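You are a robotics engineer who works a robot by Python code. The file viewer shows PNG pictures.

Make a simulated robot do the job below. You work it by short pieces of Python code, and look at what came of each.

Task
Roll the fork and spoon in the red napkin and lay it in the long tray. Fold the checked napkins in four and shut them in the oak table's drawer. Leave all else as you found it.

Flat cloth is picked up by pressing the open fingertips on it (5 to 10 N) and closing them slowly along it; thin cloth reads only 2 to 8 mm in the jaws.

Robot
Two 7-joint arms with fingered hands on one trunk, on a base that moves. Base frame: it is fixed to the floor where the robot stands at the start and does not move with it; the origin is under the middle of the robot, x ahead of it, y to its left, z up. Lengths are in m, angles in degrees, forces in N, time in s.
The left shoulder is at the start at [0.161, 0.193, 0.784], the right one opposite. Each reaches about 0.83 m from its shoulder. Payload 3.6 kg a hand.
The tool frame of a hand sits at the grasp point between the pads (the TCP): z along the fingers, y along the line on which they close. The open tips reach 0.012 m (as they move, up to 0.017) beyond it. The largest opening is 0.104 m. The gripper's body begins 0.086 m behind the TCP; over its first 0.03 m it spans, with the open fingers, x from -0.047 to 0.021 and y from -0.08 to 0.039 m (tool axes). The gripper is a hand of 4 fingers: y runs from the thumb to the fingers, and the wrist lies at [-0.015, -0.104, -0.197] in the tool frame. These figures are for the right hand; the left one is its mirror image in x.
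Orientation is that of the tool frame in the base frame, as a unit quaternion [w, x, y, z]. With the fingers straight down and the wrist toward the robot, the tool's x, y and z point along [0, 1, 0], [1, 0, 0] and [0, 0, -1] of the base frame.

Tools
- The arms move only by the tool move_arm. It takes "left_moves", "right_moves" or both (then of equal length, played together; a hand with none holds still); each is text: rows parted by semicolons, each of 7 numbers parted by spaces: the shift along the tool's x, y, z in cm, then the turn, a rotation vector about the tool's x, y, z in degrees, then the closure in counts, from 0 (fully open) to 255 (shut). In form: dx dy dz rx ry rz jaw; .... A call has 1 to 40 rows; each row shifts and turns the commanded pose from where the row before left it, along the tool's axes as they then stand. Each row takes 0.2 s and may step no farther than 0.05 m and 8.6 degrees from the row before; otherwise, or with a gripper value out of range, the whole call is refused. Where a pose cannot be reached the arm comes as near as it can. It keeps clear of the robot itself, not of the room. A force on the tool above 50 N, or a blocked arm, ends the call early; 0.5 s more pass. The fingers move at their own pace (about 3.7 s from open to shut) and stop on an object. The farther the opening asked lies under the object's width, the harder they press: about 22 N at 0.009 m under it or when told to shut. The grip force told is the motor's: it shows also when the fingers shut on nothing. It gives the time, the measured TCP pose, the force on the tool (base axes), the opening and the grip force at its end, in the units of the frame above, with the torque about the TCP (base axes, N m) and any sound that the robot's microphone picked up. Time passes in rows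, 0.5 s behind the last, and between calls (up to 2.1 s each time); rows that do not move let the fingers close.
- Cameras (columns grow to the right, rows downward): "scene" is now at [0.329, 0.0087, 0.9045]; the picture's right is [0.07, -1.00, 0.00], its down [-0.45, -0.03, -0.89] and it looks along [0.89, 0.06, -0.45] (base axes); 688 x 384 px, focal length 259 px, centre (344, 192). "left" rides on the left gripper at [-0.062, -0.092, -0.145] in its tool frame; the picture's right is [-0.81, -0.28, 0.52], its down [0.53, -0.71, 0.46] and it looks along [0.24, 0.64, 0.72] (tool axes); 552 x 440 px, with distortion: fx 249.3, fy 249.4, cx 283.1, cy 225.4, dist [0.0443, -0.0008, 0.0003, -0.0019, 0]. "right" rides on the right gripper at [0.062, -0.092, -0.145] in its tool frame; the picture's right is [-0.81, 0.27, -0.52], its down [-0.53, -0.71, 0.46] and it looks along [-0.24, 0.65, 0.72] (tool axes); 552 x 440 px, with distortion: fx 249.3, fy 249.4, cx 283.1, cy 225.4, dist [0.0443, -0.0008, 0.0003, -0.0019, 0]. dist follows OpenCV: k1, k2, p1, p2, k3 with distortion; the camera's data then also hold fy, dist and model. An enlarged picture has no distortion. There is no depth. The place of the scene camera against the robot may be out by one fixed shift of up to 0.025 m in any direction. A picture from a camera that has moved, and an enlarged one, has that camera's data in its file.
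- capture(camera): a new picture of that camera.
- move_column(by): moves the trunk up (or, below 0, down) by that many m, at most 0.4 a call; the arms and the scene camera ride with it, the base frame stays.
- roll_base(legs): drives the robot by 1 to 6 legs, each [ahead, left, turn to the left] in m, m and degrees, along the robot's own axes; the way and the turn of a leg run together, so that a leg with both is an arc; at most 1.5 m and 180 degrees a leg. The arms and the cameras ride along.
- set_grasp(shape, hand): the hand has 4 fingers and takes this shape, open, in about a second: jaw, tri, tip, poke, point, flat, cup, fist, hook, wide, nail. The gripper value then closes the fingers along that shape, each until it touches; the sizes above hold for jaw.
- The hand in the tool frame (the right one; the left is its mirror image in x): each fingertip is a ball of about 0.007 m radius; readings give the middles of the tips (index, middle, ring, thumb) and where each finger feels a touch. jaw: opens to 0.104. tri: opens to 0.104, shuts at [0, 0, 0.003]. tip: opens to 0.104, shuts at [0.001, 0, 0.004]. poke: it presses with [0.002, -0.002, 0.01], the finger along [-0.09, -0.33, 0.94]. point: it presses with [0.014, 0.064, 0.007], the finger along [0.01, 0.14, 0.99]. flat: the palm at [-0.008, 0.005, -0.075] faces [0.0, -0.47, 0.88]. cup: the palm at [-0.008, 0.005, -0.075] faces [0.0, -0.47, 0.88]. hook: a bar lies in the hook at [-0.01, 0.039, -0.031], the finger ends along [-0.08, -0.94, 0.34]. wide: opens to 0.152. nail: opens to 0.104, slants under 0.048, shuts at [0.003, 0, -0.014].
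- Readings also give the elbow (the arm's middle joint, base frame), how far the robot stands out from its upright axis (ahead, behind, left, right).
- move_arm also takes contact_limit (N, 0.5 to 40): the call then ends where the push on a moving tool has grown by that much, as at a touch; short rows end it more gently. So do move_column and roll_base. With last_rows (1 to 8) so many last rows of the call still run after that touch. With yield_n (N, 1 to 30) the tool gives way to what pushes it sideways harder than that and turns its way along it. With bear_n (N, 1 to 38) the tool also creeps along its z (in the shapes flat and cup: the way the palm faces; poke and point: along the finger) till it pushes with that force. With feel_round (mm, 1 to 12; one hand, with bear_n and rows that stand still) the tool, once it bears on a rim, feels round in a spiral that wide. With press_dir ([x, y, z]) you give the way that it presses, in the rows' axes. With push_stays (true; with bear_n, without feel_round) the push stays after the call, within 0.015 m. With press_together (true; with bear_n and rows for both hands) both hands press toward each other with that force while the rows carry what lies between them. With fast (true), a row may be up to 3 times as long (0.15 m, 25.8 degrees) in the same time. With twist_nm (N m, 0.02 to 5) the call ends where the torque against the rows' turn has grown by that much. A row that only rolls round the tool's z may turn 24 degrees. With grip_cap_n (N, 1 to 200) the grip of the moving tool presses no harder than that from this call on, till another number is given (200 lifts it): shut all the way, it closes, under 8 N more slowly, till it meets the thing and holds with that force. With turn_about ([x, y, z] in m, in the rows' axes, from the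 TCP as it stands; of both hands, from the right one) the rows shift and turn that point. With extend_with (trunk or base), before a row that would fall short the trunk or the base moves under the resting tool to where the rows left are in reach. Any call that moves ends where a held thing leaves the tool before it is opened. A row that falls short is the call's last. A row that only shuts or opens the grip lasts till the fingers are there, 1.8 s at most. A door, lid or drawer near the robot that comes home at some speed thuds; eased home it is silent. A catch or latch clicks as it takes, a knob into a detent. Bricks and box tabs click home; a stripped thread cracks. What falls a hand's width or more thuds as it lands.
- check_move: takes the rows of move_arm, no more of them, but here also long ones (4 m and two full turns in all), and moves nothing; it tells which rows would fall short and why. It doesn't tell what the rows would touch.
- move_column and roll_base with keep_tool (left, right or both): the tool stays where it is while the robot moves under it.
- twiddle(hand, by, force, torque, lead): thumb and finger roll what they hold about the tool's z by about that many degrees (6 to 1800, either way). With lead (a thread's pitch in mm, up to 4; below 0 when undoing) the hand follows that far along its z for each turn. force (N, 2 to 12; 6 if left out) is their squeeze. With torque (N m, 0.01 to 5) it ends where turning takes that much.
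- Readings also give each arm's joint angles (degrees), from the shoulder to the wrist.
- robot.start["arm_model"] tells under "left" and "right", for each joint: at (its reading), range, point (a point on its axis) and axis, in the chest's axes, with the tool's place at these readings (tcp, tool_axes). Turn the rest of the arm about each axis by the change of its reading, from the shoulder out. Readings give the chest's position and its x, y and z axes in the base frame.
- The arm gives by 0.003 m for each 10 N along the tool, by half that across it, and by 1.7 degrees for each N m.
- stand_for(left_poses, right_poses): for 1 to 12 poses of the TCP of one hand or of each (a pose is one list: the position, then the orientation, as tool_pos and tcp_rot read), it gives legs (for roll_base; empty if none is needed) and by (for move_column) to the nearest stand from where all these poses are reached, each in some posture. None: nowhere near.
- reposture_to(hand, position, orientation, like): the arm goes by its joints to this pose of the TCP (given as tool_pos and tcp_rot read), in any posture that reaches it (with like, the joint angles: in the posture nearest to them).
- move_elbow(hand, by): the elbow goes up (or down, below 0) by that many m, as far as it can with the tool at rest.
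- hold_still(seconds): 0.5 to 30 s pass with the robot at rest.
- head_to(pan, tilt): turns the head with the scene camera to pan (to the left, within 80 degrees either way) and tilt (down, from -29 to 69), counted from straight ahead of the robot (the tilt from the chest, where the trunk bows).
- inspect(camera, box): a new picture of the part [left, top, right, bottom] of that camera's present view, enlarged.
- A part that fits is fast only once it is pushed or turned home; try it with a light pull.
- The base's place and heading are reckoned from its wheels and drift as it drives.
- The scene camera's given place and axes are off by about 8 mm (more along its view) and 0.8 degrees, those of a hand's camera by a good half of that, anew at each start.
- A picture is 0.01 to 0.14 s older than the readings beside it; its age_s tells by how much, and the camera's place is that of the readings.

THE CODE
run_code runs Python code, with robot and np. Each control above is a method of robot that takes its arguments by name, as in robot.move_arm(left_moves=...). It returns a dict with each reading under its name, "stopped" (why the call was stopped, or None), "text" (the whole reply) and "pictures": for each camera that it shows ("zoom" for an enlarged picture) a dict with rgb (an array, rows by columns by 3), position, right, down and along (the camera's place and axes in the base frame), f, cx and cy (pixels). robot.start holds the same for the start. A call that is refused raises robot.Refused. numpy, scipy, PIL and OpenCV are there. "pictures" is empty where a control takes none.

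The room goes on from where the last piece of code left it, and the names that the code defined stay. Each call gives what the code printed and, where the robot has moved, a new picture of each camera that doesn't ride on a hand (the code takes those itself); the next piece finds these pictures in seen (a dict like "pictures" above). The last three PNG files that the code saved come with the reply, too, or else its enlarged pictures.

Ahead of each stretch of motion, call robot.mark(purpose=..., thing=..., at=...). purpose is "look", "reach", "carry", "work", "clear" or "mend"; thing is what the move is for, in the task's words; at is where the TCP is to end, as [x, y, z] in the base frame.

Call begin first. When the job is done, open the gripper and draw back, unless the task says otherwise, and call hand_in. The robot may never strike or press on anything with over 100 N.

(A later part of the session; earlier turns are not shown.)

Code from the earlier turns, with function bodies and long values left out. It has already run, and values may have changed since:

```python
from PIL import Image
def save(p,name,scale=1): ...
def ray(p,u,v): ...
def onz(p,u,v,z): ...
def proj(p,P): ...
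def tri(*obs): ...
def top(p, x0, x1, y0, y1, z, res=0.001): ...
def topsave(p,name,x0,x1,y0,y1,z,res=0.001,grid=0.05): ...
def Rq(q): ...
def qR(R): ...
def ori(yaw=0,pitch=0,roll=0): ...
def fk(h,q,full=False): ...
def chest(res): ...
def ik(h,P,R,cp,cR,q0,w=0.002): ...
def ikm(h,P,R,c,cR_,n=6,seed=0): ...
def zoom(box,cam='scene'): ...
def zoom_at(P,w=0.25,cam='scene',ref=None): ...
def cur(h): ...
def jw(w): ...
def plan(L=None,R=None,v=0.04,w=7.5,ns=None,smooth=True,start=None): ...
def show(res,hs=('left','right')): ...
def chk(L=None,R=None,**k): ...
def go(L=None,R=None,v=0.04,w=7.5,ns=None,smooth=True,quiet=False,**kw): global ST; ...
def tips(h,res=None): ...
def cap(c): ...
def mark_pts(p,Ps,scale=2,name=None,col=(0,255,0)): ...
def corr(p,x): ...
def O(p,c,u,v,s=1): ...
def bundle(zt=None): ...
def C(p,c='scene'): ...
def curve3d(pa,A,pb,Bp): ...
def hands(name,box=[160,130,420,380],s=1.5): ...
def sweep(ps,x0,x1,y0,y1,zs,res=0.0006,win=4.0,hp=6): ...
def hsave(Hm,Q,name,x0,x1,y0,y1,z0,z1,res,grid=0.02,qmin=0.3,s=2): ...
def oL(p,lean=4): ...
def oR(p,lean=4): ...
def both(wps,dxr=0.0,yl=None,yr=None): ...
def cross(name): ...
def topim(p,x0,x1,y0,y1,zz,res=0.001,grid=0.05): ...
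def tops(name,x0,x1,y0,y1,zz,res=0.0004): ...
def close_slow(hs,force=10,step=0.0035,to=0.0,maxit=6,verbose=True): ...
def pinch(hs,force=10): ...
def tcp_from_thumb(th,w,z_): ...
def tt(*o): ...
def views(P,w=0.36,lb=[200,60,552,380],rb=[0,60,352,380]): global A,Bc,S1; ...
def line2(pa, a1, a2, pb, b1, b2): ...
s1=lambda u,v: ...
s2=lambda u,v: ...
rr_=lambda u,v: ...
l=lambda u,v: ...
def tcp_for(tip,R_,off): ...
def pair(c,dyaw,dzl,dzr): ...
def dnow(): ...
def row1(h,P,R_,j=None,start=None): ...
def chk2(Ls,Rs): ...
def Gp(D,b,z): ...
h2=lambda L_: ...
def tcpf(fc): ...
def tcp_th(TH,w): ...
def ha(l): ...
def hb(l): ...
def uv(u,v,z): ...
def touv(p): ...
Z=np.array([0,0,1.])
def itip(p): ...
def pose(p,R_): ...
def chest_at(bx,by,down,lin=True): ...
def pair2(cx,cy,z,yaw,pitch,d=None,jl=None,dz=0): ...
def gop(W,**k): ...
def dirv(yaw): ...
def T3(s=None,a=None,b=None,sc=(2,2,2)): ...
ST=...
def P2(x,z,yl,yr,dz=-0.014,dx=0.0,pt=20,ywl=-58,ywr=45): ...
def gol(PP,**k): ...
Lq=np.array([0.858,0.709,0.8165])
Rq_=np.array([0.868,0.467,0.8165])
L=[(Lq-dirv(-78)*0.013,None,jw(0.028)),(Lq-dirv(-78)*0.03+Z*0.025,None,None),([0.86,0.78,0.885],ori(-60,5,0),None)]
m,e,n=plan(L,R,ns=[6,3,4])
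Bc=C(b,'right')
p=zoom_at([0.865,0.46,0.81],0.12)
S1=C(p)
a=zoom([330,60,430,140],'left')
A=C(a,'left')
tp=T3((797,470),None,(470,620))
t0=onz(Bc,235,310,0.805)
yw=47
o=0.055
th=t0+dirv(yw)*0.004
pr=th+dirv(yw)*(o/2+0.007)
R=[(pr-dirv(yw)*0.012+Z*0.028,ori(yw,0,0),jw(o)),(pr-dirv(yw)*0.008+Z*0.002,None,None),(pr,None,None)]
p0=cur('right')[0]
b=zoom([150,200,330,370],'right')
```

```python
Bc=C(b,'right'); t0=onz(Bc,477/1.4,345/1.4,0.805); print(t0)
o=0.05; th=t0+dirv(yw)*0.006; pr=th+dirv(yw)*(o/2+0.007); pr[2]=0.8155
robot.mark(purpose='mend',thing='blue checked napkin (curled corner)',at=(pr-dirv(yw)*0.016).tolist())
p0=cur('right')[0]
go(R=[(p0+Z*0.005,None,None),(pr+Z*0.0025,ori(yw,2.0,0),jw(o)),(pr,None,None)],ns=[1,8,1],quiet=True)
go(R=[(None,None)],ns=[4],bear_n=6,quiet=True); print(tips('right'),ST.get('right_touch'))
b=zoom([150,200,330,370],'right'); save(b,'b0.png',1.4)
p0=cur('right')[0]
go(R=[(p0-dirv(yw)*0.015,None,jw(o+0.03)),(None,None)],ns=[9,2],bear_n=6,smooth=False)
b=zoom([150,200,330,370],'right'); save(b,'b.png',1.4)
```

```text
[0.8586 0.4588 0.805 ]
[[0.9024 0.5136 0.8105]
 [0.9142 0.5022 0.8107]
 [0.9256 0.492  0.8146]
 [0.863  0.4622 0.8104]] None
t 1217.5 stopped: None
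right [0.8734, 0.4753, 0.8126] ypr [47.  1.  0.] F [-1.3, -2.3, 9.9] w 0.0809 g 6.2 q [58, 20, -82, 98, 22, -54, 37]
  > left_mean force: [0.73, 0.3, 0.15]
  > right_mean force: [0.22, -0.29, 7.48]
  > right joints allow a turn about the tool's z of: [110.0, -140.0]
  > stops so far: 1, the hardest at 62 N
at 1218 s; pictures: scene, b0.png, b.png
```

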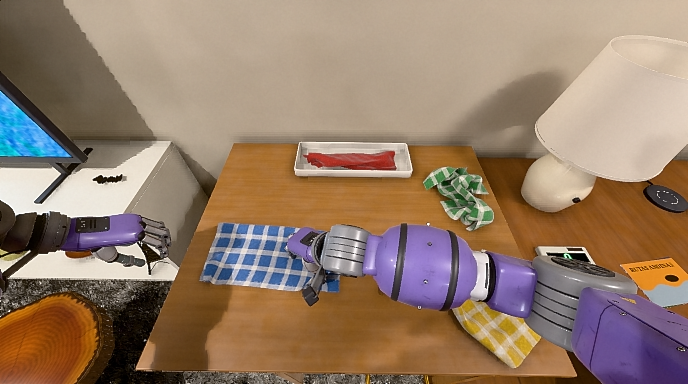

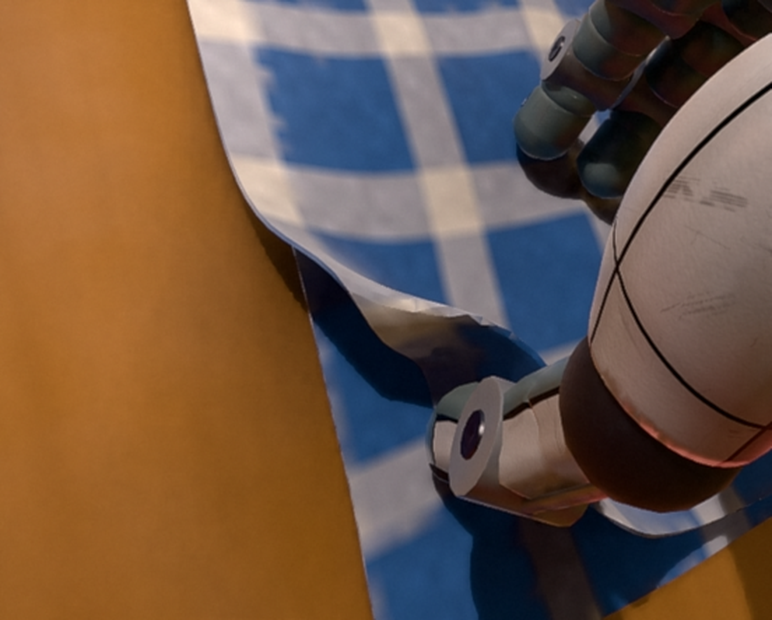

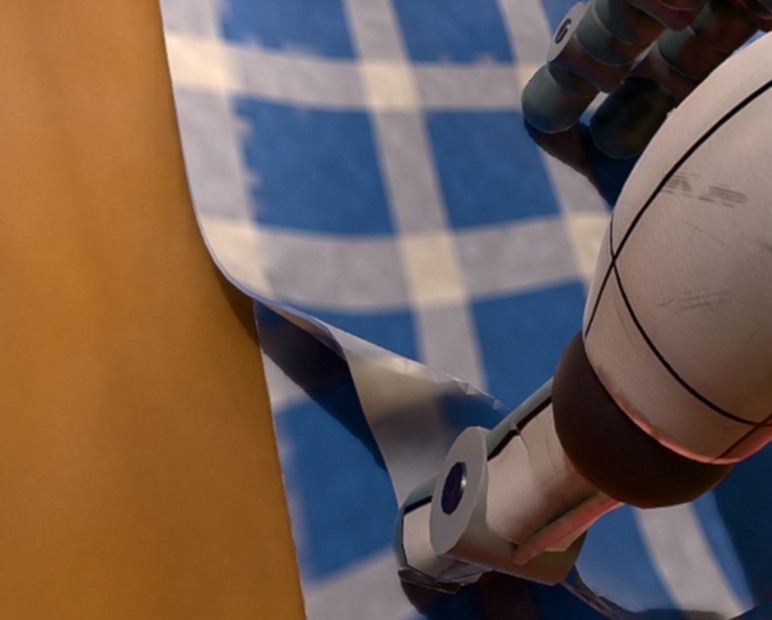

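```python
robot.mark(purpose='reach',thing='blue checked napkin (right short side)',at=[0.895,0.41,0.85])
p0=cur('right')[0]
go(R=[(p0+Z*0.025,None,None),([0.893,0.40,0.858],ori(82,0,0),jw(0.042))],ns=[2,6])
p=zoom_at([0.90,0.55,0.81],0.44); save(p,'z.png',2); S1=C(p)
topsave(S1,'top.png',0.78,1.04,0.36,0.76,0.805,0.0004,0.02)
b=zoom([100,150,350,350],'right'); save(b,'b.png',2); Bc=C(b,'right')
```

```text
t 1219.6 stopped: None
right [0.8931, 0.3994, 0.8534] ypr [81.9  0.7 -0.2] F [0.1, -0.4, -0.3] w 0.0445 g 3.5 q [77, 33, -92, 97, 77, -39, -22]
  > right joints allow a turn about the tool's z of: [150.0, -160.0]
  > stops so far: 1, the hardest at 62 N
at 1220 s; pictures: scene, z.png, top.png, b.png
```

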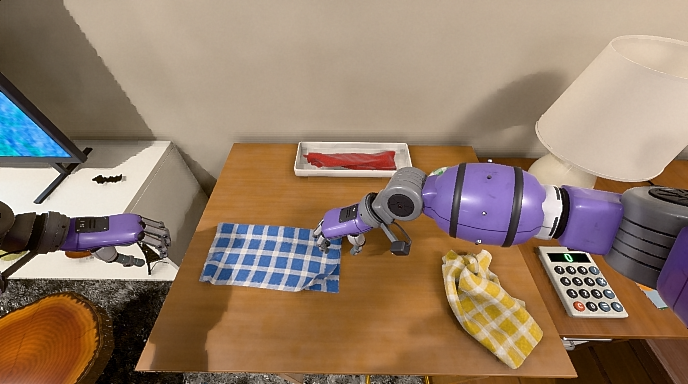

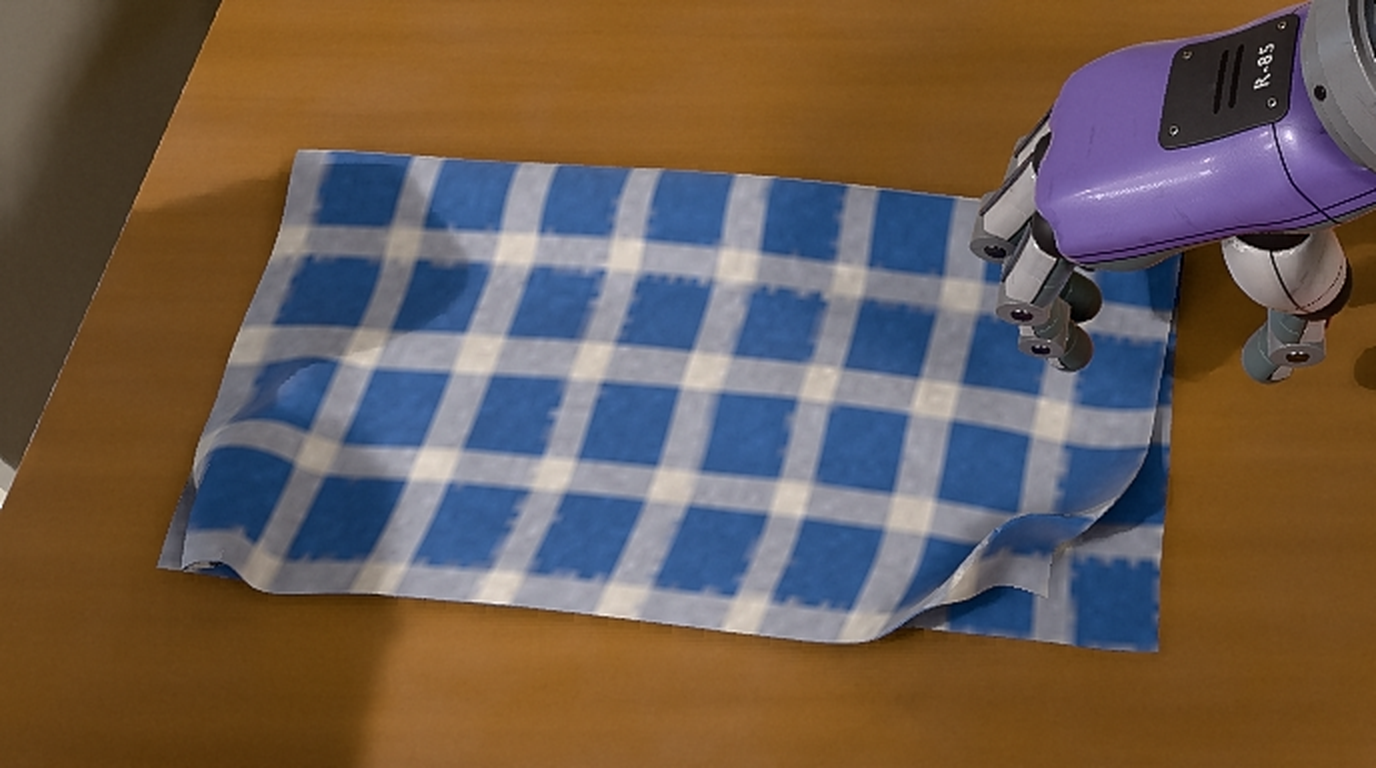

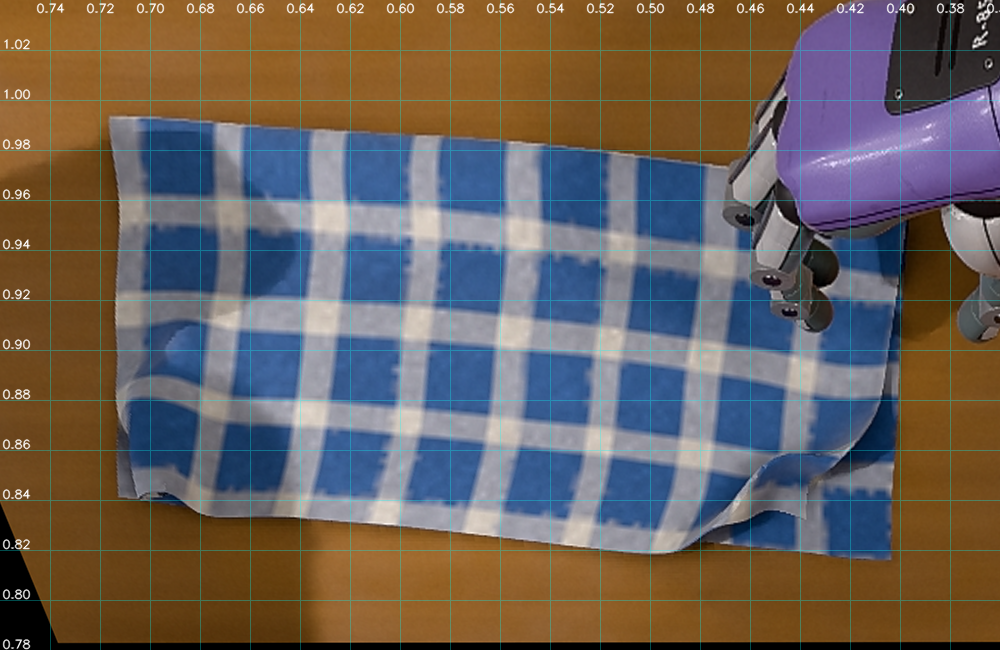

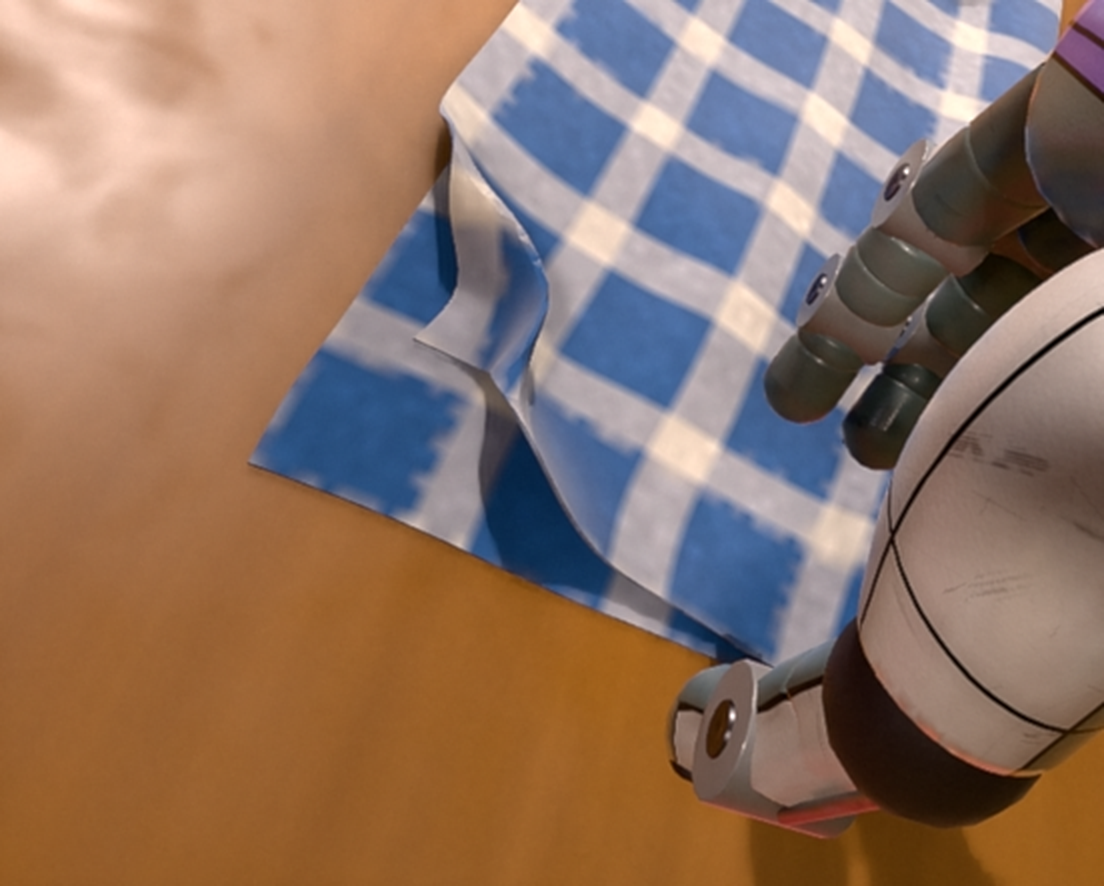

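```python
yb=-94.5; pl=np.array([0.898,0.5575,0.818])
robot.mark(purpose='reach',thing='blue checked napkin (its middle line)',at=pl.tolist())
L=[([0.885,0.66,0.875],ori(-82,2,0),jw(0.046)),(pl+Z*0.018,ori(yb,0,0),None),(pl,None,None)]
R=[([0.94,0.31,0.90],ori(60,5,0),jw(0.036)),([0.99,0.25,0.915],ori(30,8,0),None),([1.0,0.235,0.915],ori(18,8,0),None)]
m,e,n=plan(L,R,ns=[5,4,2]); print(robot.check_move(**m)['text'][:100])
go(L,R,ns=[5,4,2])
robot.mark(purpose='work',thing='blue checked napkin (second fold)',at=[0.91,0.72,0.832])
pinch(['left'],7)
p=zoom_at([0.90,0.55,0.81],0.44); save(p,'z0.png',1.5)
pl=cur('left')[0]
go([(pl+Z*0.012,None,255),(pl+Z*0.07,None,None),(pl+Z*0.165,ori(yb,8,0),None)],None,ns=[4,4,5],grip_cap_n=20)
p=zoom_at([0.90,0.55,0.88],0.44); save(p,'z.png',2); S1=C(p)
b=zoom([0,60,250,330],'right'); save(b,'b.png',1.5); Bc=C(b,'right')
```

```text
every row is in reach
left fingertips at the last pose, as now bent (base frame): [[0.891, 0.537, 0.
t 1222.6 stopped: None
left [0.8984, 0.557, 0.8182] ypr [-94.4   0.1   0. ] F [0.6, 0.5, 0.4] w 0.0448 g 0.0 q [36, 30, -23, 85, 71, -85, -78]
right [1.0002, 0.2352, 0.9164] ypr [18.   8.1  0. ] F [-0.1, -0.7, -0.3] w 0.0365 g 0.0 q [66, 52, -71, 108, 30, -50, 49]
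  > left joints allow a turn about the tool's z of: [130.0, -110.0]
  > right joints allow a turn about the tool's z of: [90.0, -30.0]
  > stops so far: 1, the hardest at 62 N
t 1228.5 stopped: None
left [0.8988, 0.5575, 0.8117] ypr [-94.2   0.3   0.1] F [1.1, 1.0, 7.3] w 0.0066 g 22.3 q [36, 30, -23, 83, 71, -84, -79]
  > left_mean force: [0.53, 0.42, 7.08]
  > right_mean force: [0.09, -0.68, -0.27]
  > left joints allow a turn about the tool's z of: [130.0, -110.0]
  > stops so far: 1, the hardest at 62 N
[[-0.0059, 0.0109, 0.0031], [0.0109, 0.0093, 0.0035], [0.0255, 0.0062, 0.0004], [0.0006, -0.0025, -0.0011]]
t 1231.6 stopped: None
left [0.898, 0.5566, 0.9737] ypr [-94.7   7.6  -0.1] F [0.7, 0.7, -0.3] w 0.0055 g 20.2 q [43, 36, -15, 99, 86, -98, -62]
  > left joints allow a turn about the tool's z of: [140.0, -120.0]
  > stops so far: 1, the hardest at 62 N
at 1232 s; pictures: scene, z0.png, z.png, b.png
```

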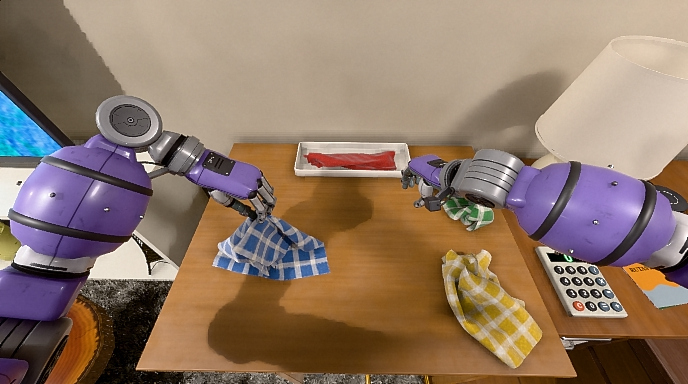

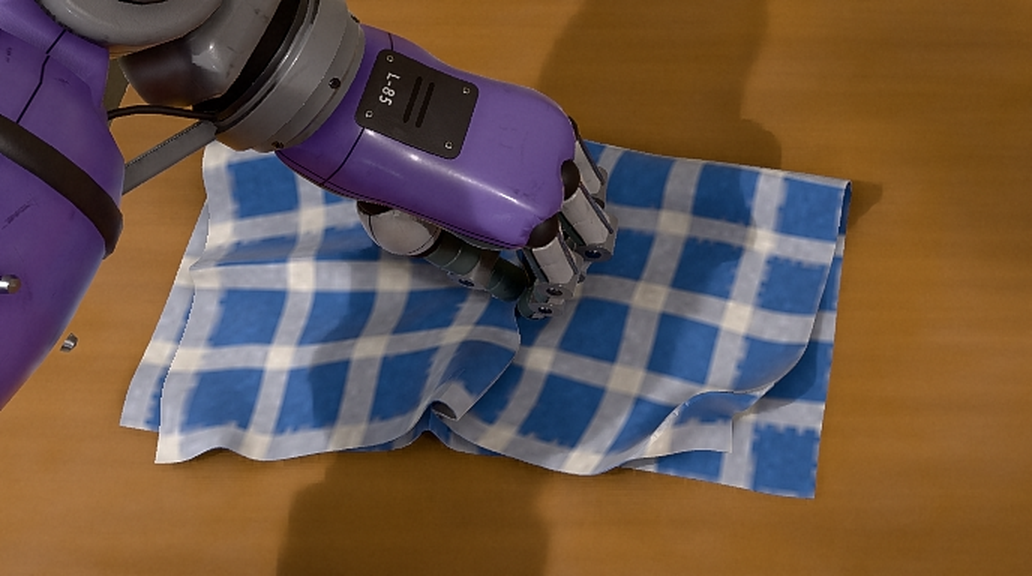

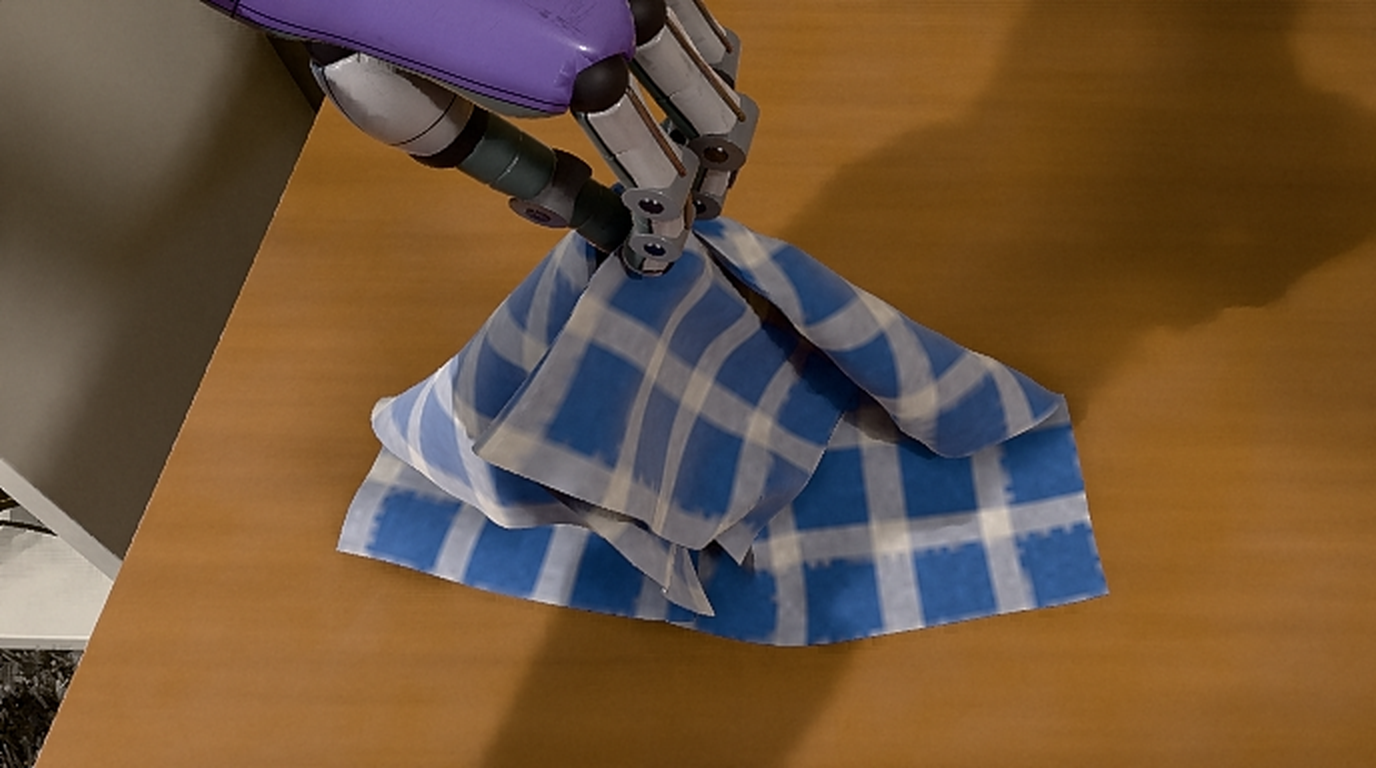

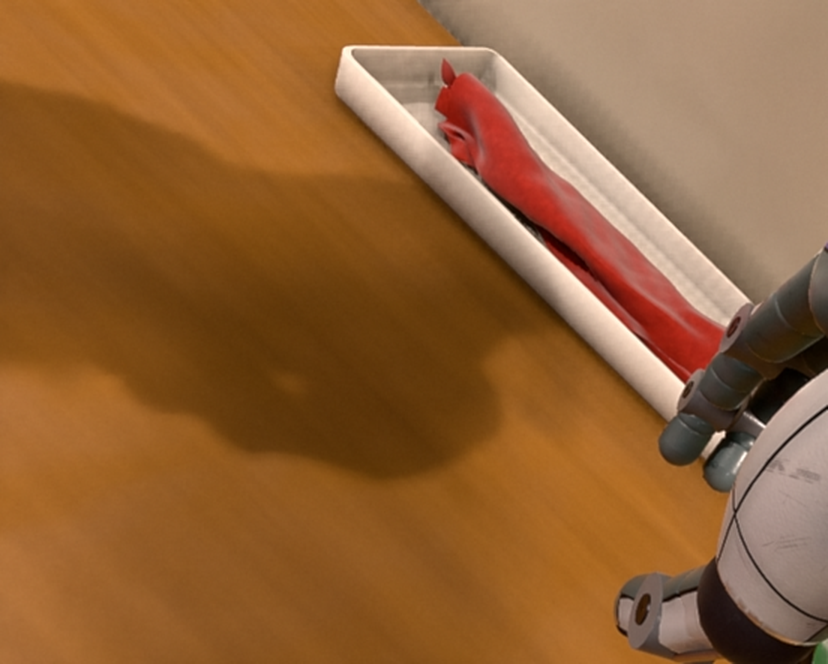

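```python
p=cap('scene'); save(p,'s.png',2)
```

```text
at 1232 s; pictures: s.png
```

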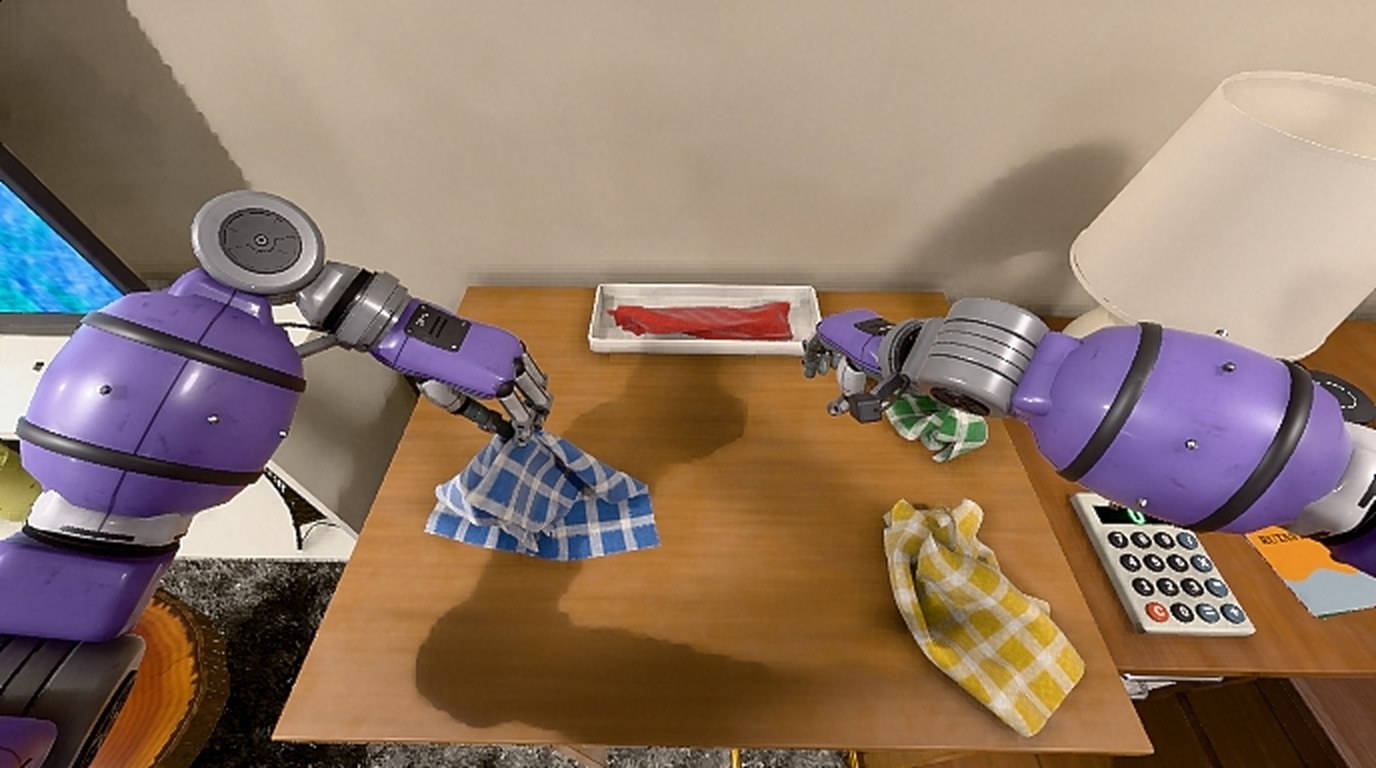

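```python
p=zoom_at([0.9,0.555,0.86],0.42); save(p,'z.png',2); S1=C(p)
a=cap('left'); b=cap('right')
im=Image.fromarray(np.hstack([a['rgb'],b['rgb']]).astype('uint8')); im.resize((int(im.width*1.4),int(im.height*1.4)),Image.LANCZOS).save('h.png')
```

```text
at 1232 s; pictures: z.png, h.png
```

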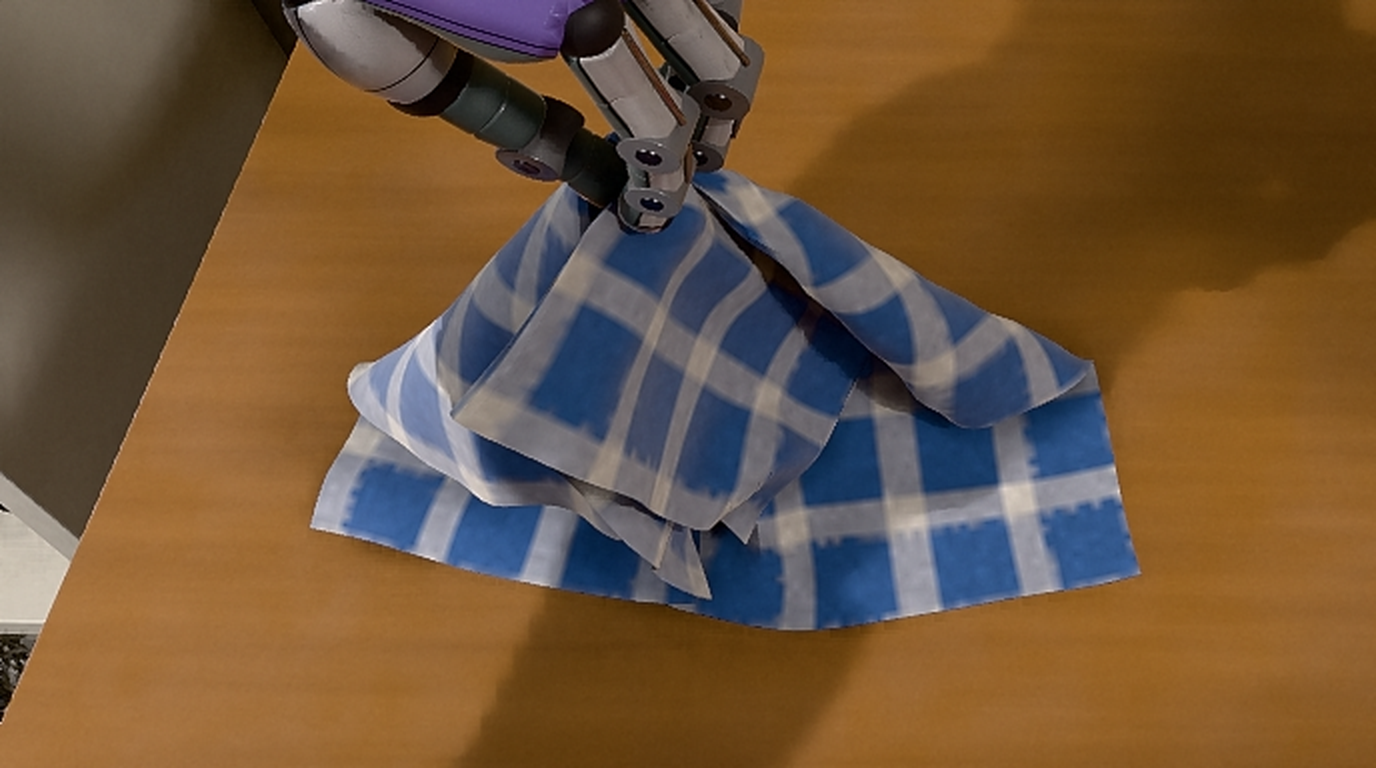

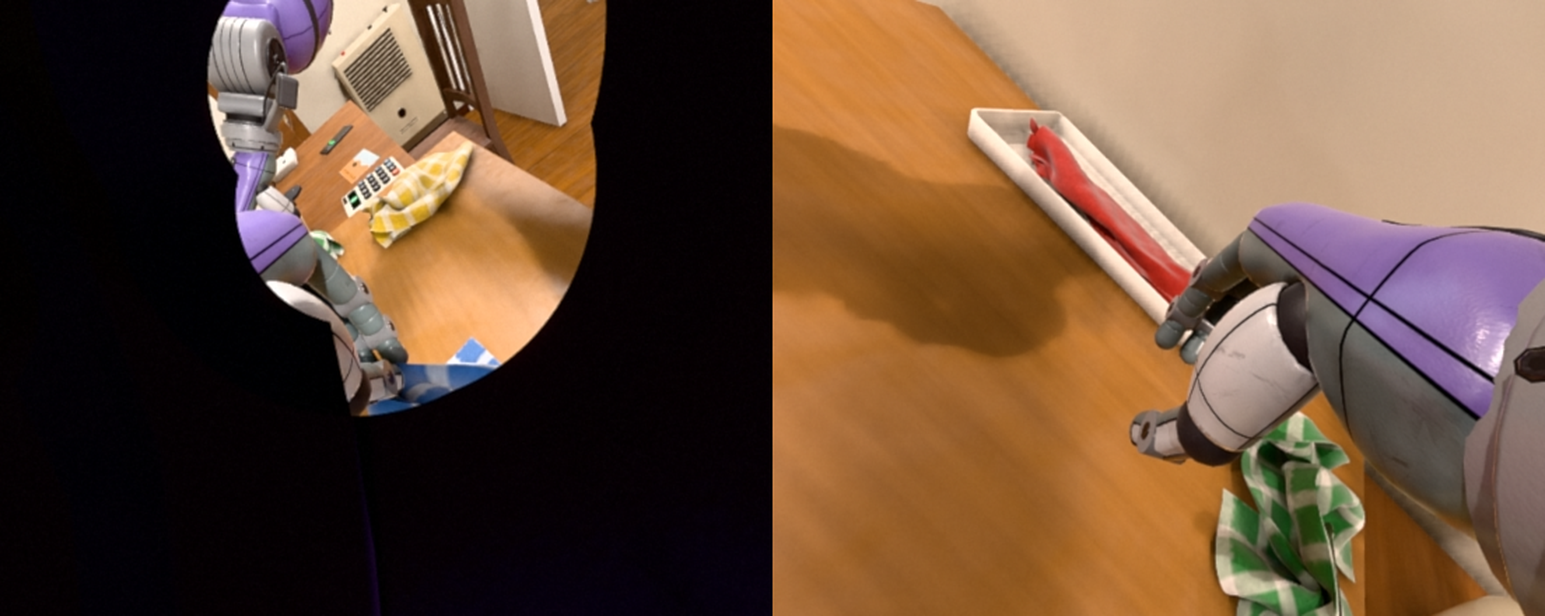

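```python
for q in [(311,527),(1140,574),(810,628),(1098,385),(360,420)]:
    print(q,np.round(onz(S1,q[0]/2,q[1]/2,0.803),4))
print(ST['text'][:1500])
p=C(cap('scene'))
for q in [(230,690),(160,590),(355,555),(180,560)]:
    print(q,[np.round(onz(p,q[0]/2,q[1]/2,z),3).tolist() for z in (0.0,0.3,0.45)])
```

```text
(311, 527) [0.8769 0.6954 0.803 ]
(1140, 574) [0.8613 0.4232 0.803 ]
(810, 628) [0.8436 0.5269 0.803 ]
(1098, 385) [0.9288 0.4401 0.803 ]
(360, 420) [0.9152 0.6912 0.803 ]
clock: 1231.6
left_tool_pos: [0.898, 0.5566, 0.9737]
left_tcp_rot: [0.066, 0.997, -0.041, -0.004]
left_force: [0.7, 0.7, -0.3]
left_moment: [-0.06, 0.09, -0.06]
left_gripper_width: 0.0055
left_finger_force: 20.2
left_shape: jaw
left_fingertips: [[-0.0053, 0.009, 0.003], [0.0101, 0.0088, 0.0023], [0.0272, 0.0051, 0.0002], [0.0006, -0.0025, -0.0011]]
left_joint angles: [43.2, 35.5, -14.9, 99.4, 86.1, -97.9, -62.4]
left_elbow: [0.662, 0.755, 1.054]
right_tool_pos: [1.0005, 0.2352, 0.9158]
right_tcp_rot: [0.041, 0.585, 0.808, 0.057]
right_force: [0.0, -0.8, -0.3]
right_moment: [0.08, 0.01, 0.08]
right_gripper_width: 0.0365
right_finger_force: 0.1
right_shape: jaw
right_fingertips: [[0.0064, 0.025, 0.0039], [-0.0108, 0.0261, 0.0042], [-0.0269, 0.0259, 0.0], [-0.0002, -0.0258, 0.0037]]
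right_joint angles: [65.5, 51.9, -70.9, 107.9, 30.3, -49.7, 48.8]
right_elbow: [0.69, -0.033, 1.139]
left joints allow a turn about the tool's z of: [140.0, -120.0]
trunk travel left (down, up): [-0.495, 0.041]
robot x, y, heading: [0.4825, 0.3887, 0.0]
stands out: [0.58, 0.26, 0.44, 0.49]
chest position: [0.5011, 0.3874, 1.2774]
chest axes: [[0.9601, 0.0018, -0.2798], [-0.0019, 1.0, 0.0], [0.2798, 0.0005, 0.9601]]
head pan, tilt: [0.0, 50.0]
stops so far: 1, the hardest at 62 N
(230, 690) [[0.844, 1.447, 0.0], [0.797, 1.217, 0.3], [0.773, 1.102, 0.45]]
(160, 590) [[1.069, 1.755, 0.0], [0.973, 1.457, 0.3], [0.924, 1.308, 0.45]]
(355, 555) [[1.162, 1.29, 0.0], [1.045, 1.094, 0.3], [0.987, 0.995, 0.45]]
(180, 560) [[1.148, 1.753, 0.0], [1.034, 1.455, 0.3], [0.977, 1.307, 0.45]]
at 1232 s; pictures: none, as the robot has not moved
```

```python
robot.mark(purpose='mend',thing='blue checked napkin',at=[1.045,0.557,0.845])
L=[([0.97,0.557,0.945],ori(-80,10,0),None),([1.045,0.557,0.845],ori(-62,12,0),None)]
R=[([0.94,0.33,0.92],ori(35,5,0),None),([0.865,0.41,0.885],ori(50,0,0),jw(0.038))]
m,e,n=plan(L,R,ns=[5,6]); print(robot.check_move(**m)['text'][:300])
go(L,R,ns=[5,6])
p=zoom_at([0.95,0.555,0.82],0.5); save(p,'z.png',2); S1=C(p)
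```

```text
every row is in reach
left fingertips at the last pose, as now bent (base frame): [[1.045, 0.546, 0.844], [1.059, 0.553, 0.844], [1.072, 0.564, 0.846], [1.045, 0.559, 0.845]]
right fingertips at the last pose, as now bent (base frame): [[0.877, 0.433, 0.88], [0.89, 0.423, 0.88], [0.902, 0.413, 0.884
t 1235.0 stopped: None
left [1.0447, 0.5564, 0.8452] ypr [-61.9  12.2  -0.2] F [0.7, 0.9, 0.3] w 0.0055 g 19.7 q [49, 21, -15, 61, 71, -68, -69]
right [0.8652, 0.4102, 0.8838] ypr [49.9 -0.1 -0.3] F [0.1, -0.7, -0.3] w 0.0379 g 0.0 q [66, 34, -83, 116, 33, -58, 35]
  > left joints allow a turn about the tool's z of: [30.0, -190.0]
  > right joints allow a turn about the tool's z of: [80.0, -200.0]
  > stops so far: 1, the hardest at 62 N
at 1235 s; pictures: scene, z.png
```

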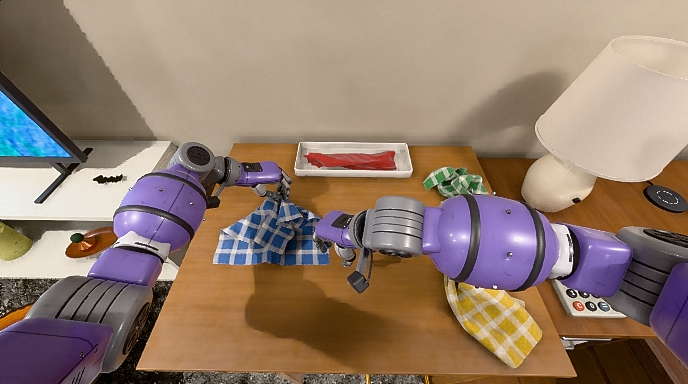

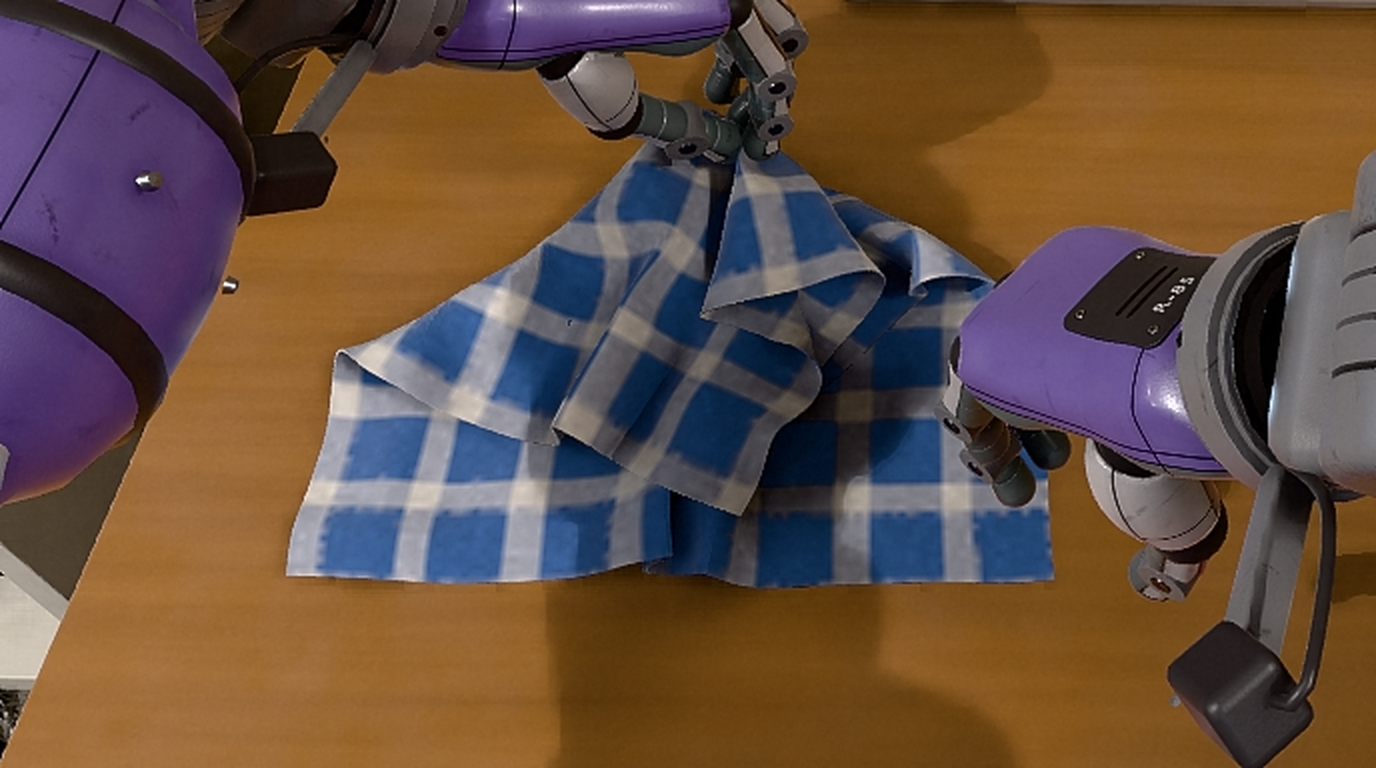

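```python
cl=onz(S1,287/2,575/2,0.803); cr=onz(S1,1054/2,579/2,0.803); print(cl,cr)
for q in [(333,400),(1046,480),(410,582),(950,582)]: print(np.round(onz(S1,q[0]/2,q[1]/2,0.803),4))
robot.mark(purpose='mend',thing='blue checked napkin',at=[0.885,0.68,0.84])
tl=cl+0.026*dirv(-47); tr=cr+0.026*dirv(47)
L=[(None,None,jw(0.03)),([1.04,0.565,0.885],None,jw(0.038)),([0.94,0.66,0.895],ori(-55,5,0),None),([tl[0],tl[1],0.838],ori(-47,0,0),None)]
R=[(None,None,None),(None,None,None),([tr[0]-0.005,tr[1]-0.01,0.865],ori(48,0,0),None),([tr[0],tr[1],0.838],ori(47,0,0),None)]
m,e,n=plan(L,R,ns=[6,3,5,5]); print(robot.check_move(**m)['text'][:100])
go(L,R,ns=[6,3,5,5])
views([0.9,0.555,0.81],0.5)
```

```text
[0.8822 0.6963 0.803 ] [0.8811 0.4249 0.803 ]
[0.9525 0.7016 0.803 ]
[0.9195 0.4292 0.803 ]
[0.8797 0.6521 0.803 ]
[0.8799 0.4616 0.803 ]
every row is in reach
left fingertips at the last pose, as now bent (base frame): [[0.903, 0.668, 0.
t 1240.3 stopped: None
left [0.9007, 0.678, 0.8381] ypr [-47.    0.1  -0. ] F [0.6, 0.8, 0.2] w 0.0364 g 0.0 q [17, 39, -1, 98, 64, -68, -45]
right [0.8994, 0.4439, 0.8387] ypr [47.2 -0.   0.1] F [0.0, -0.6, -0.3] w 0.0379 g 0.0 q [65, 25, -84, 100, 31, -53, 36]
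  > left joints allow a turn about the tool's z of: [160.0, -270.0]
  > right joints allow a turn about the tool's z of: [110.0, -140.0]
  > stops so far: 1, the hardest at 62 N
at 1240 s; pictures: scene, h.png, z.png
```

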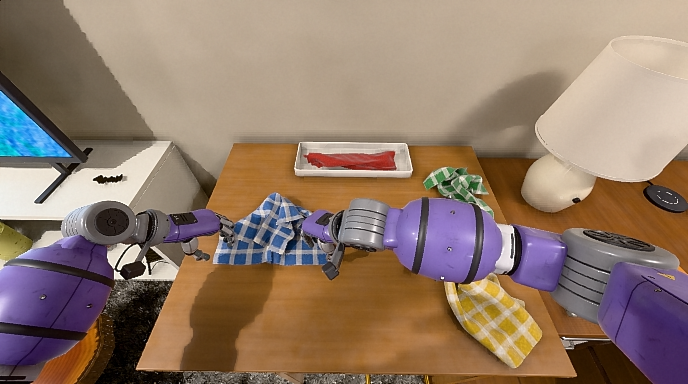

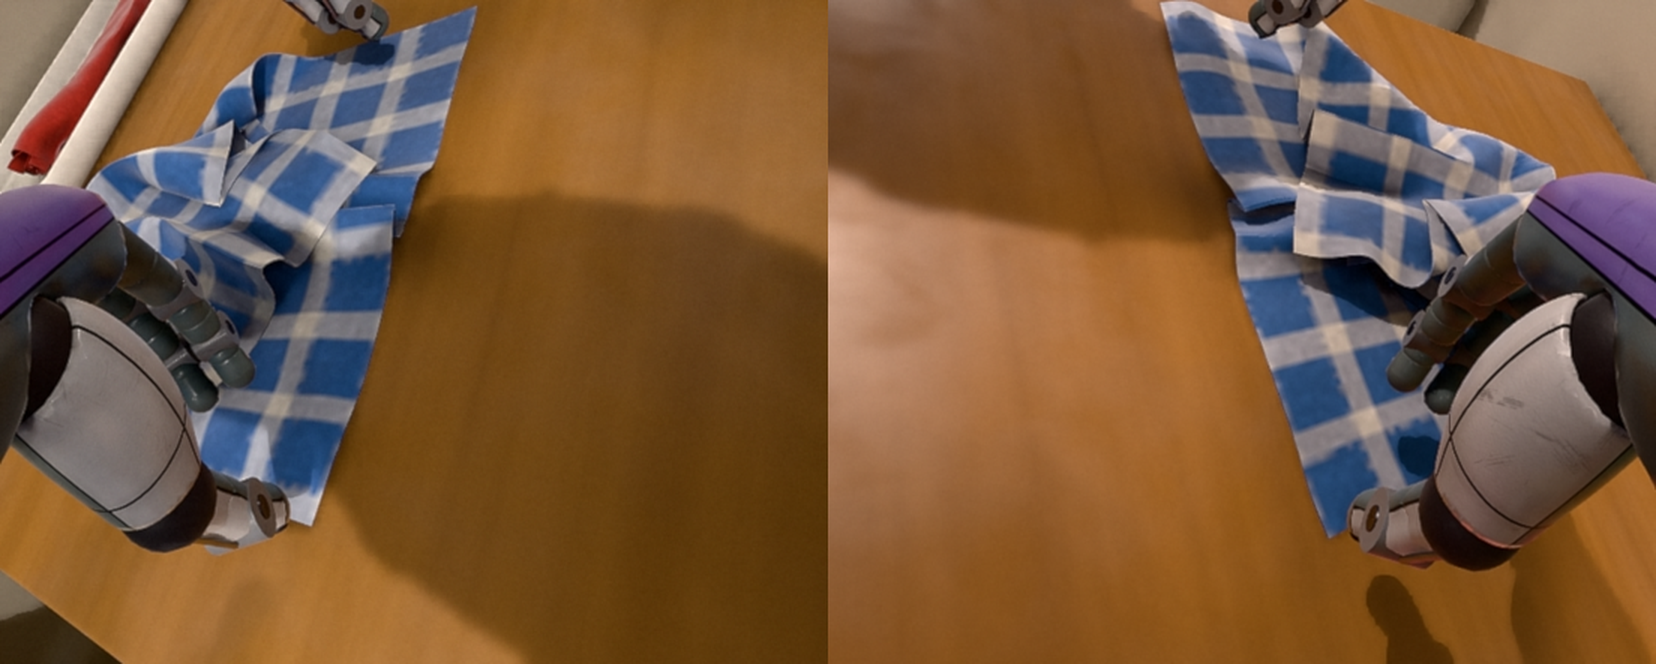

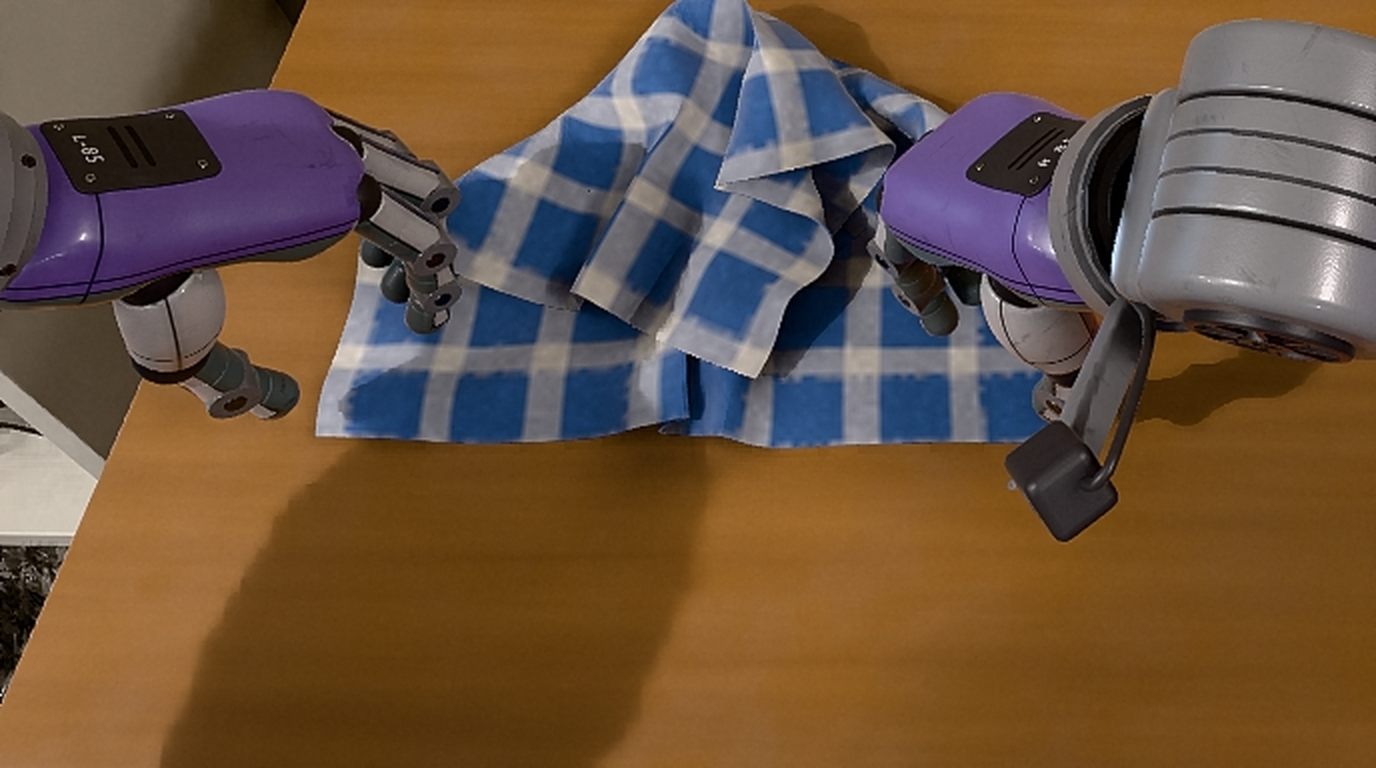

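```python
c1=onz(A,313/1.5,526/1.5,0.803); c2=onz(Bc,(1328-828)/1.5,537/1.5,0.803); print(c1,c2); print(tips('left'),tips('right'))
tl=(cl+c1)/2+0.030*dirv(-47); tr=(cr+c2)/2+0.030*dirv(47)
print(tl,tr)
go([([tl[0],tl[1],0.8165],None,jw(0.040))],[([tr[0],tr[1],0.8165],None,jw(0.040))],ns=[4],quiet=True)
pinch(['left','right'],7)
pl,_=cur('left'); pr,_=cur('right')
go([(pl+Z*0.011,None)],[(pr+Z*0.011,None)],ns=[4],grip_cap_n=20,quiet=True)
go([(pl+Z*0.035,None)],[(pr+Z*0.035,None)],ns=[3])
views([0.9,0.555,0.81],0.5)
```

```text
[0.881  0.6972 0.803 ] [0.8806 0.4246 0.803 ]
[[0.9141 0.6554 0.8349]
 [0.9257 0.6673 0.8338]
 [0.9403 0.6774 0.8381]
 [0.8821 0.6977 0.8356]] [[0.9118 0.4672 0.8351]
 [0.9251 0.4557 0.8345]
 [0.9367 0.4446 0.8386]
 [0.8807 0.4248 0.836 ]]
[0.9021 0.6748 0.803 ] [0.9013 0.4467 0.803 ]
t 1249.1 stopped: None
left [0.9017, 0.6743, 0.811] ypr [-47.   -0.    0.5] F [-0.3, 1.0, 6.9] w 0.0062 g 21.9 q [17, 37, -3, 94, 63, -65, -48]
right [0.9017, 0.4475, 0.8109] ypr [47.3  0.3  0.2] F [-0.1, 0.0, 7.6] w 0.0055 g 21.9 q [62, 24, -84, 95, 29, -49, 34]
  > left_mean force: [0.43, 0.9, 6.54]
  > right_mean force: [0.39, -0.41, 6.8]
  > left joints allow a turn about the tool's z of: [150.0, -90.0]
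  > right joints allow a turn about the tool's z of: [120.0, -110.0]
  > stops so far: 1, the hardest at 62 N
[[-0.0056, 0.0091, 0.0026], [0.011, 0.0076, 0.0018], [0.0269, 0.0061, 0.0], [-0.0002, -0.0044, 0.0007]]
[[0.0056, 0.0067, 0.0027], [-0.0116, 0.0059, 0.002], [-0.0272, 0.0049, 0.0002], [-0.0006, -0.0024, -0.0005]]
t 1251.5 stopped: None
left [0.9014, 0.6742, 0.8455] ypr [-46.9  -0.2   0.4] F [0.7, 0.4, 0.0] w 0.0036 g 20.1 q [17, 39, -2, 99, 64, -69, -43]
right [0.9015, 0.4469, 0.8455] ypr [47.2 -0.1  0.1] F [0.1, -0.6, -0.3] w 0.0036 g 20.3 q [65, 25, -83, 101, 32, -54, 35]
  > left joints allow a turn about the tool's z of: [160.0, -270.0]
  > right joints allow a turn about the tool's z of: [110.0, -140.0]
  > stops so far: 1, the hardest at 62 N
at 1252 s; pictures: scene, h.png, z.png
```

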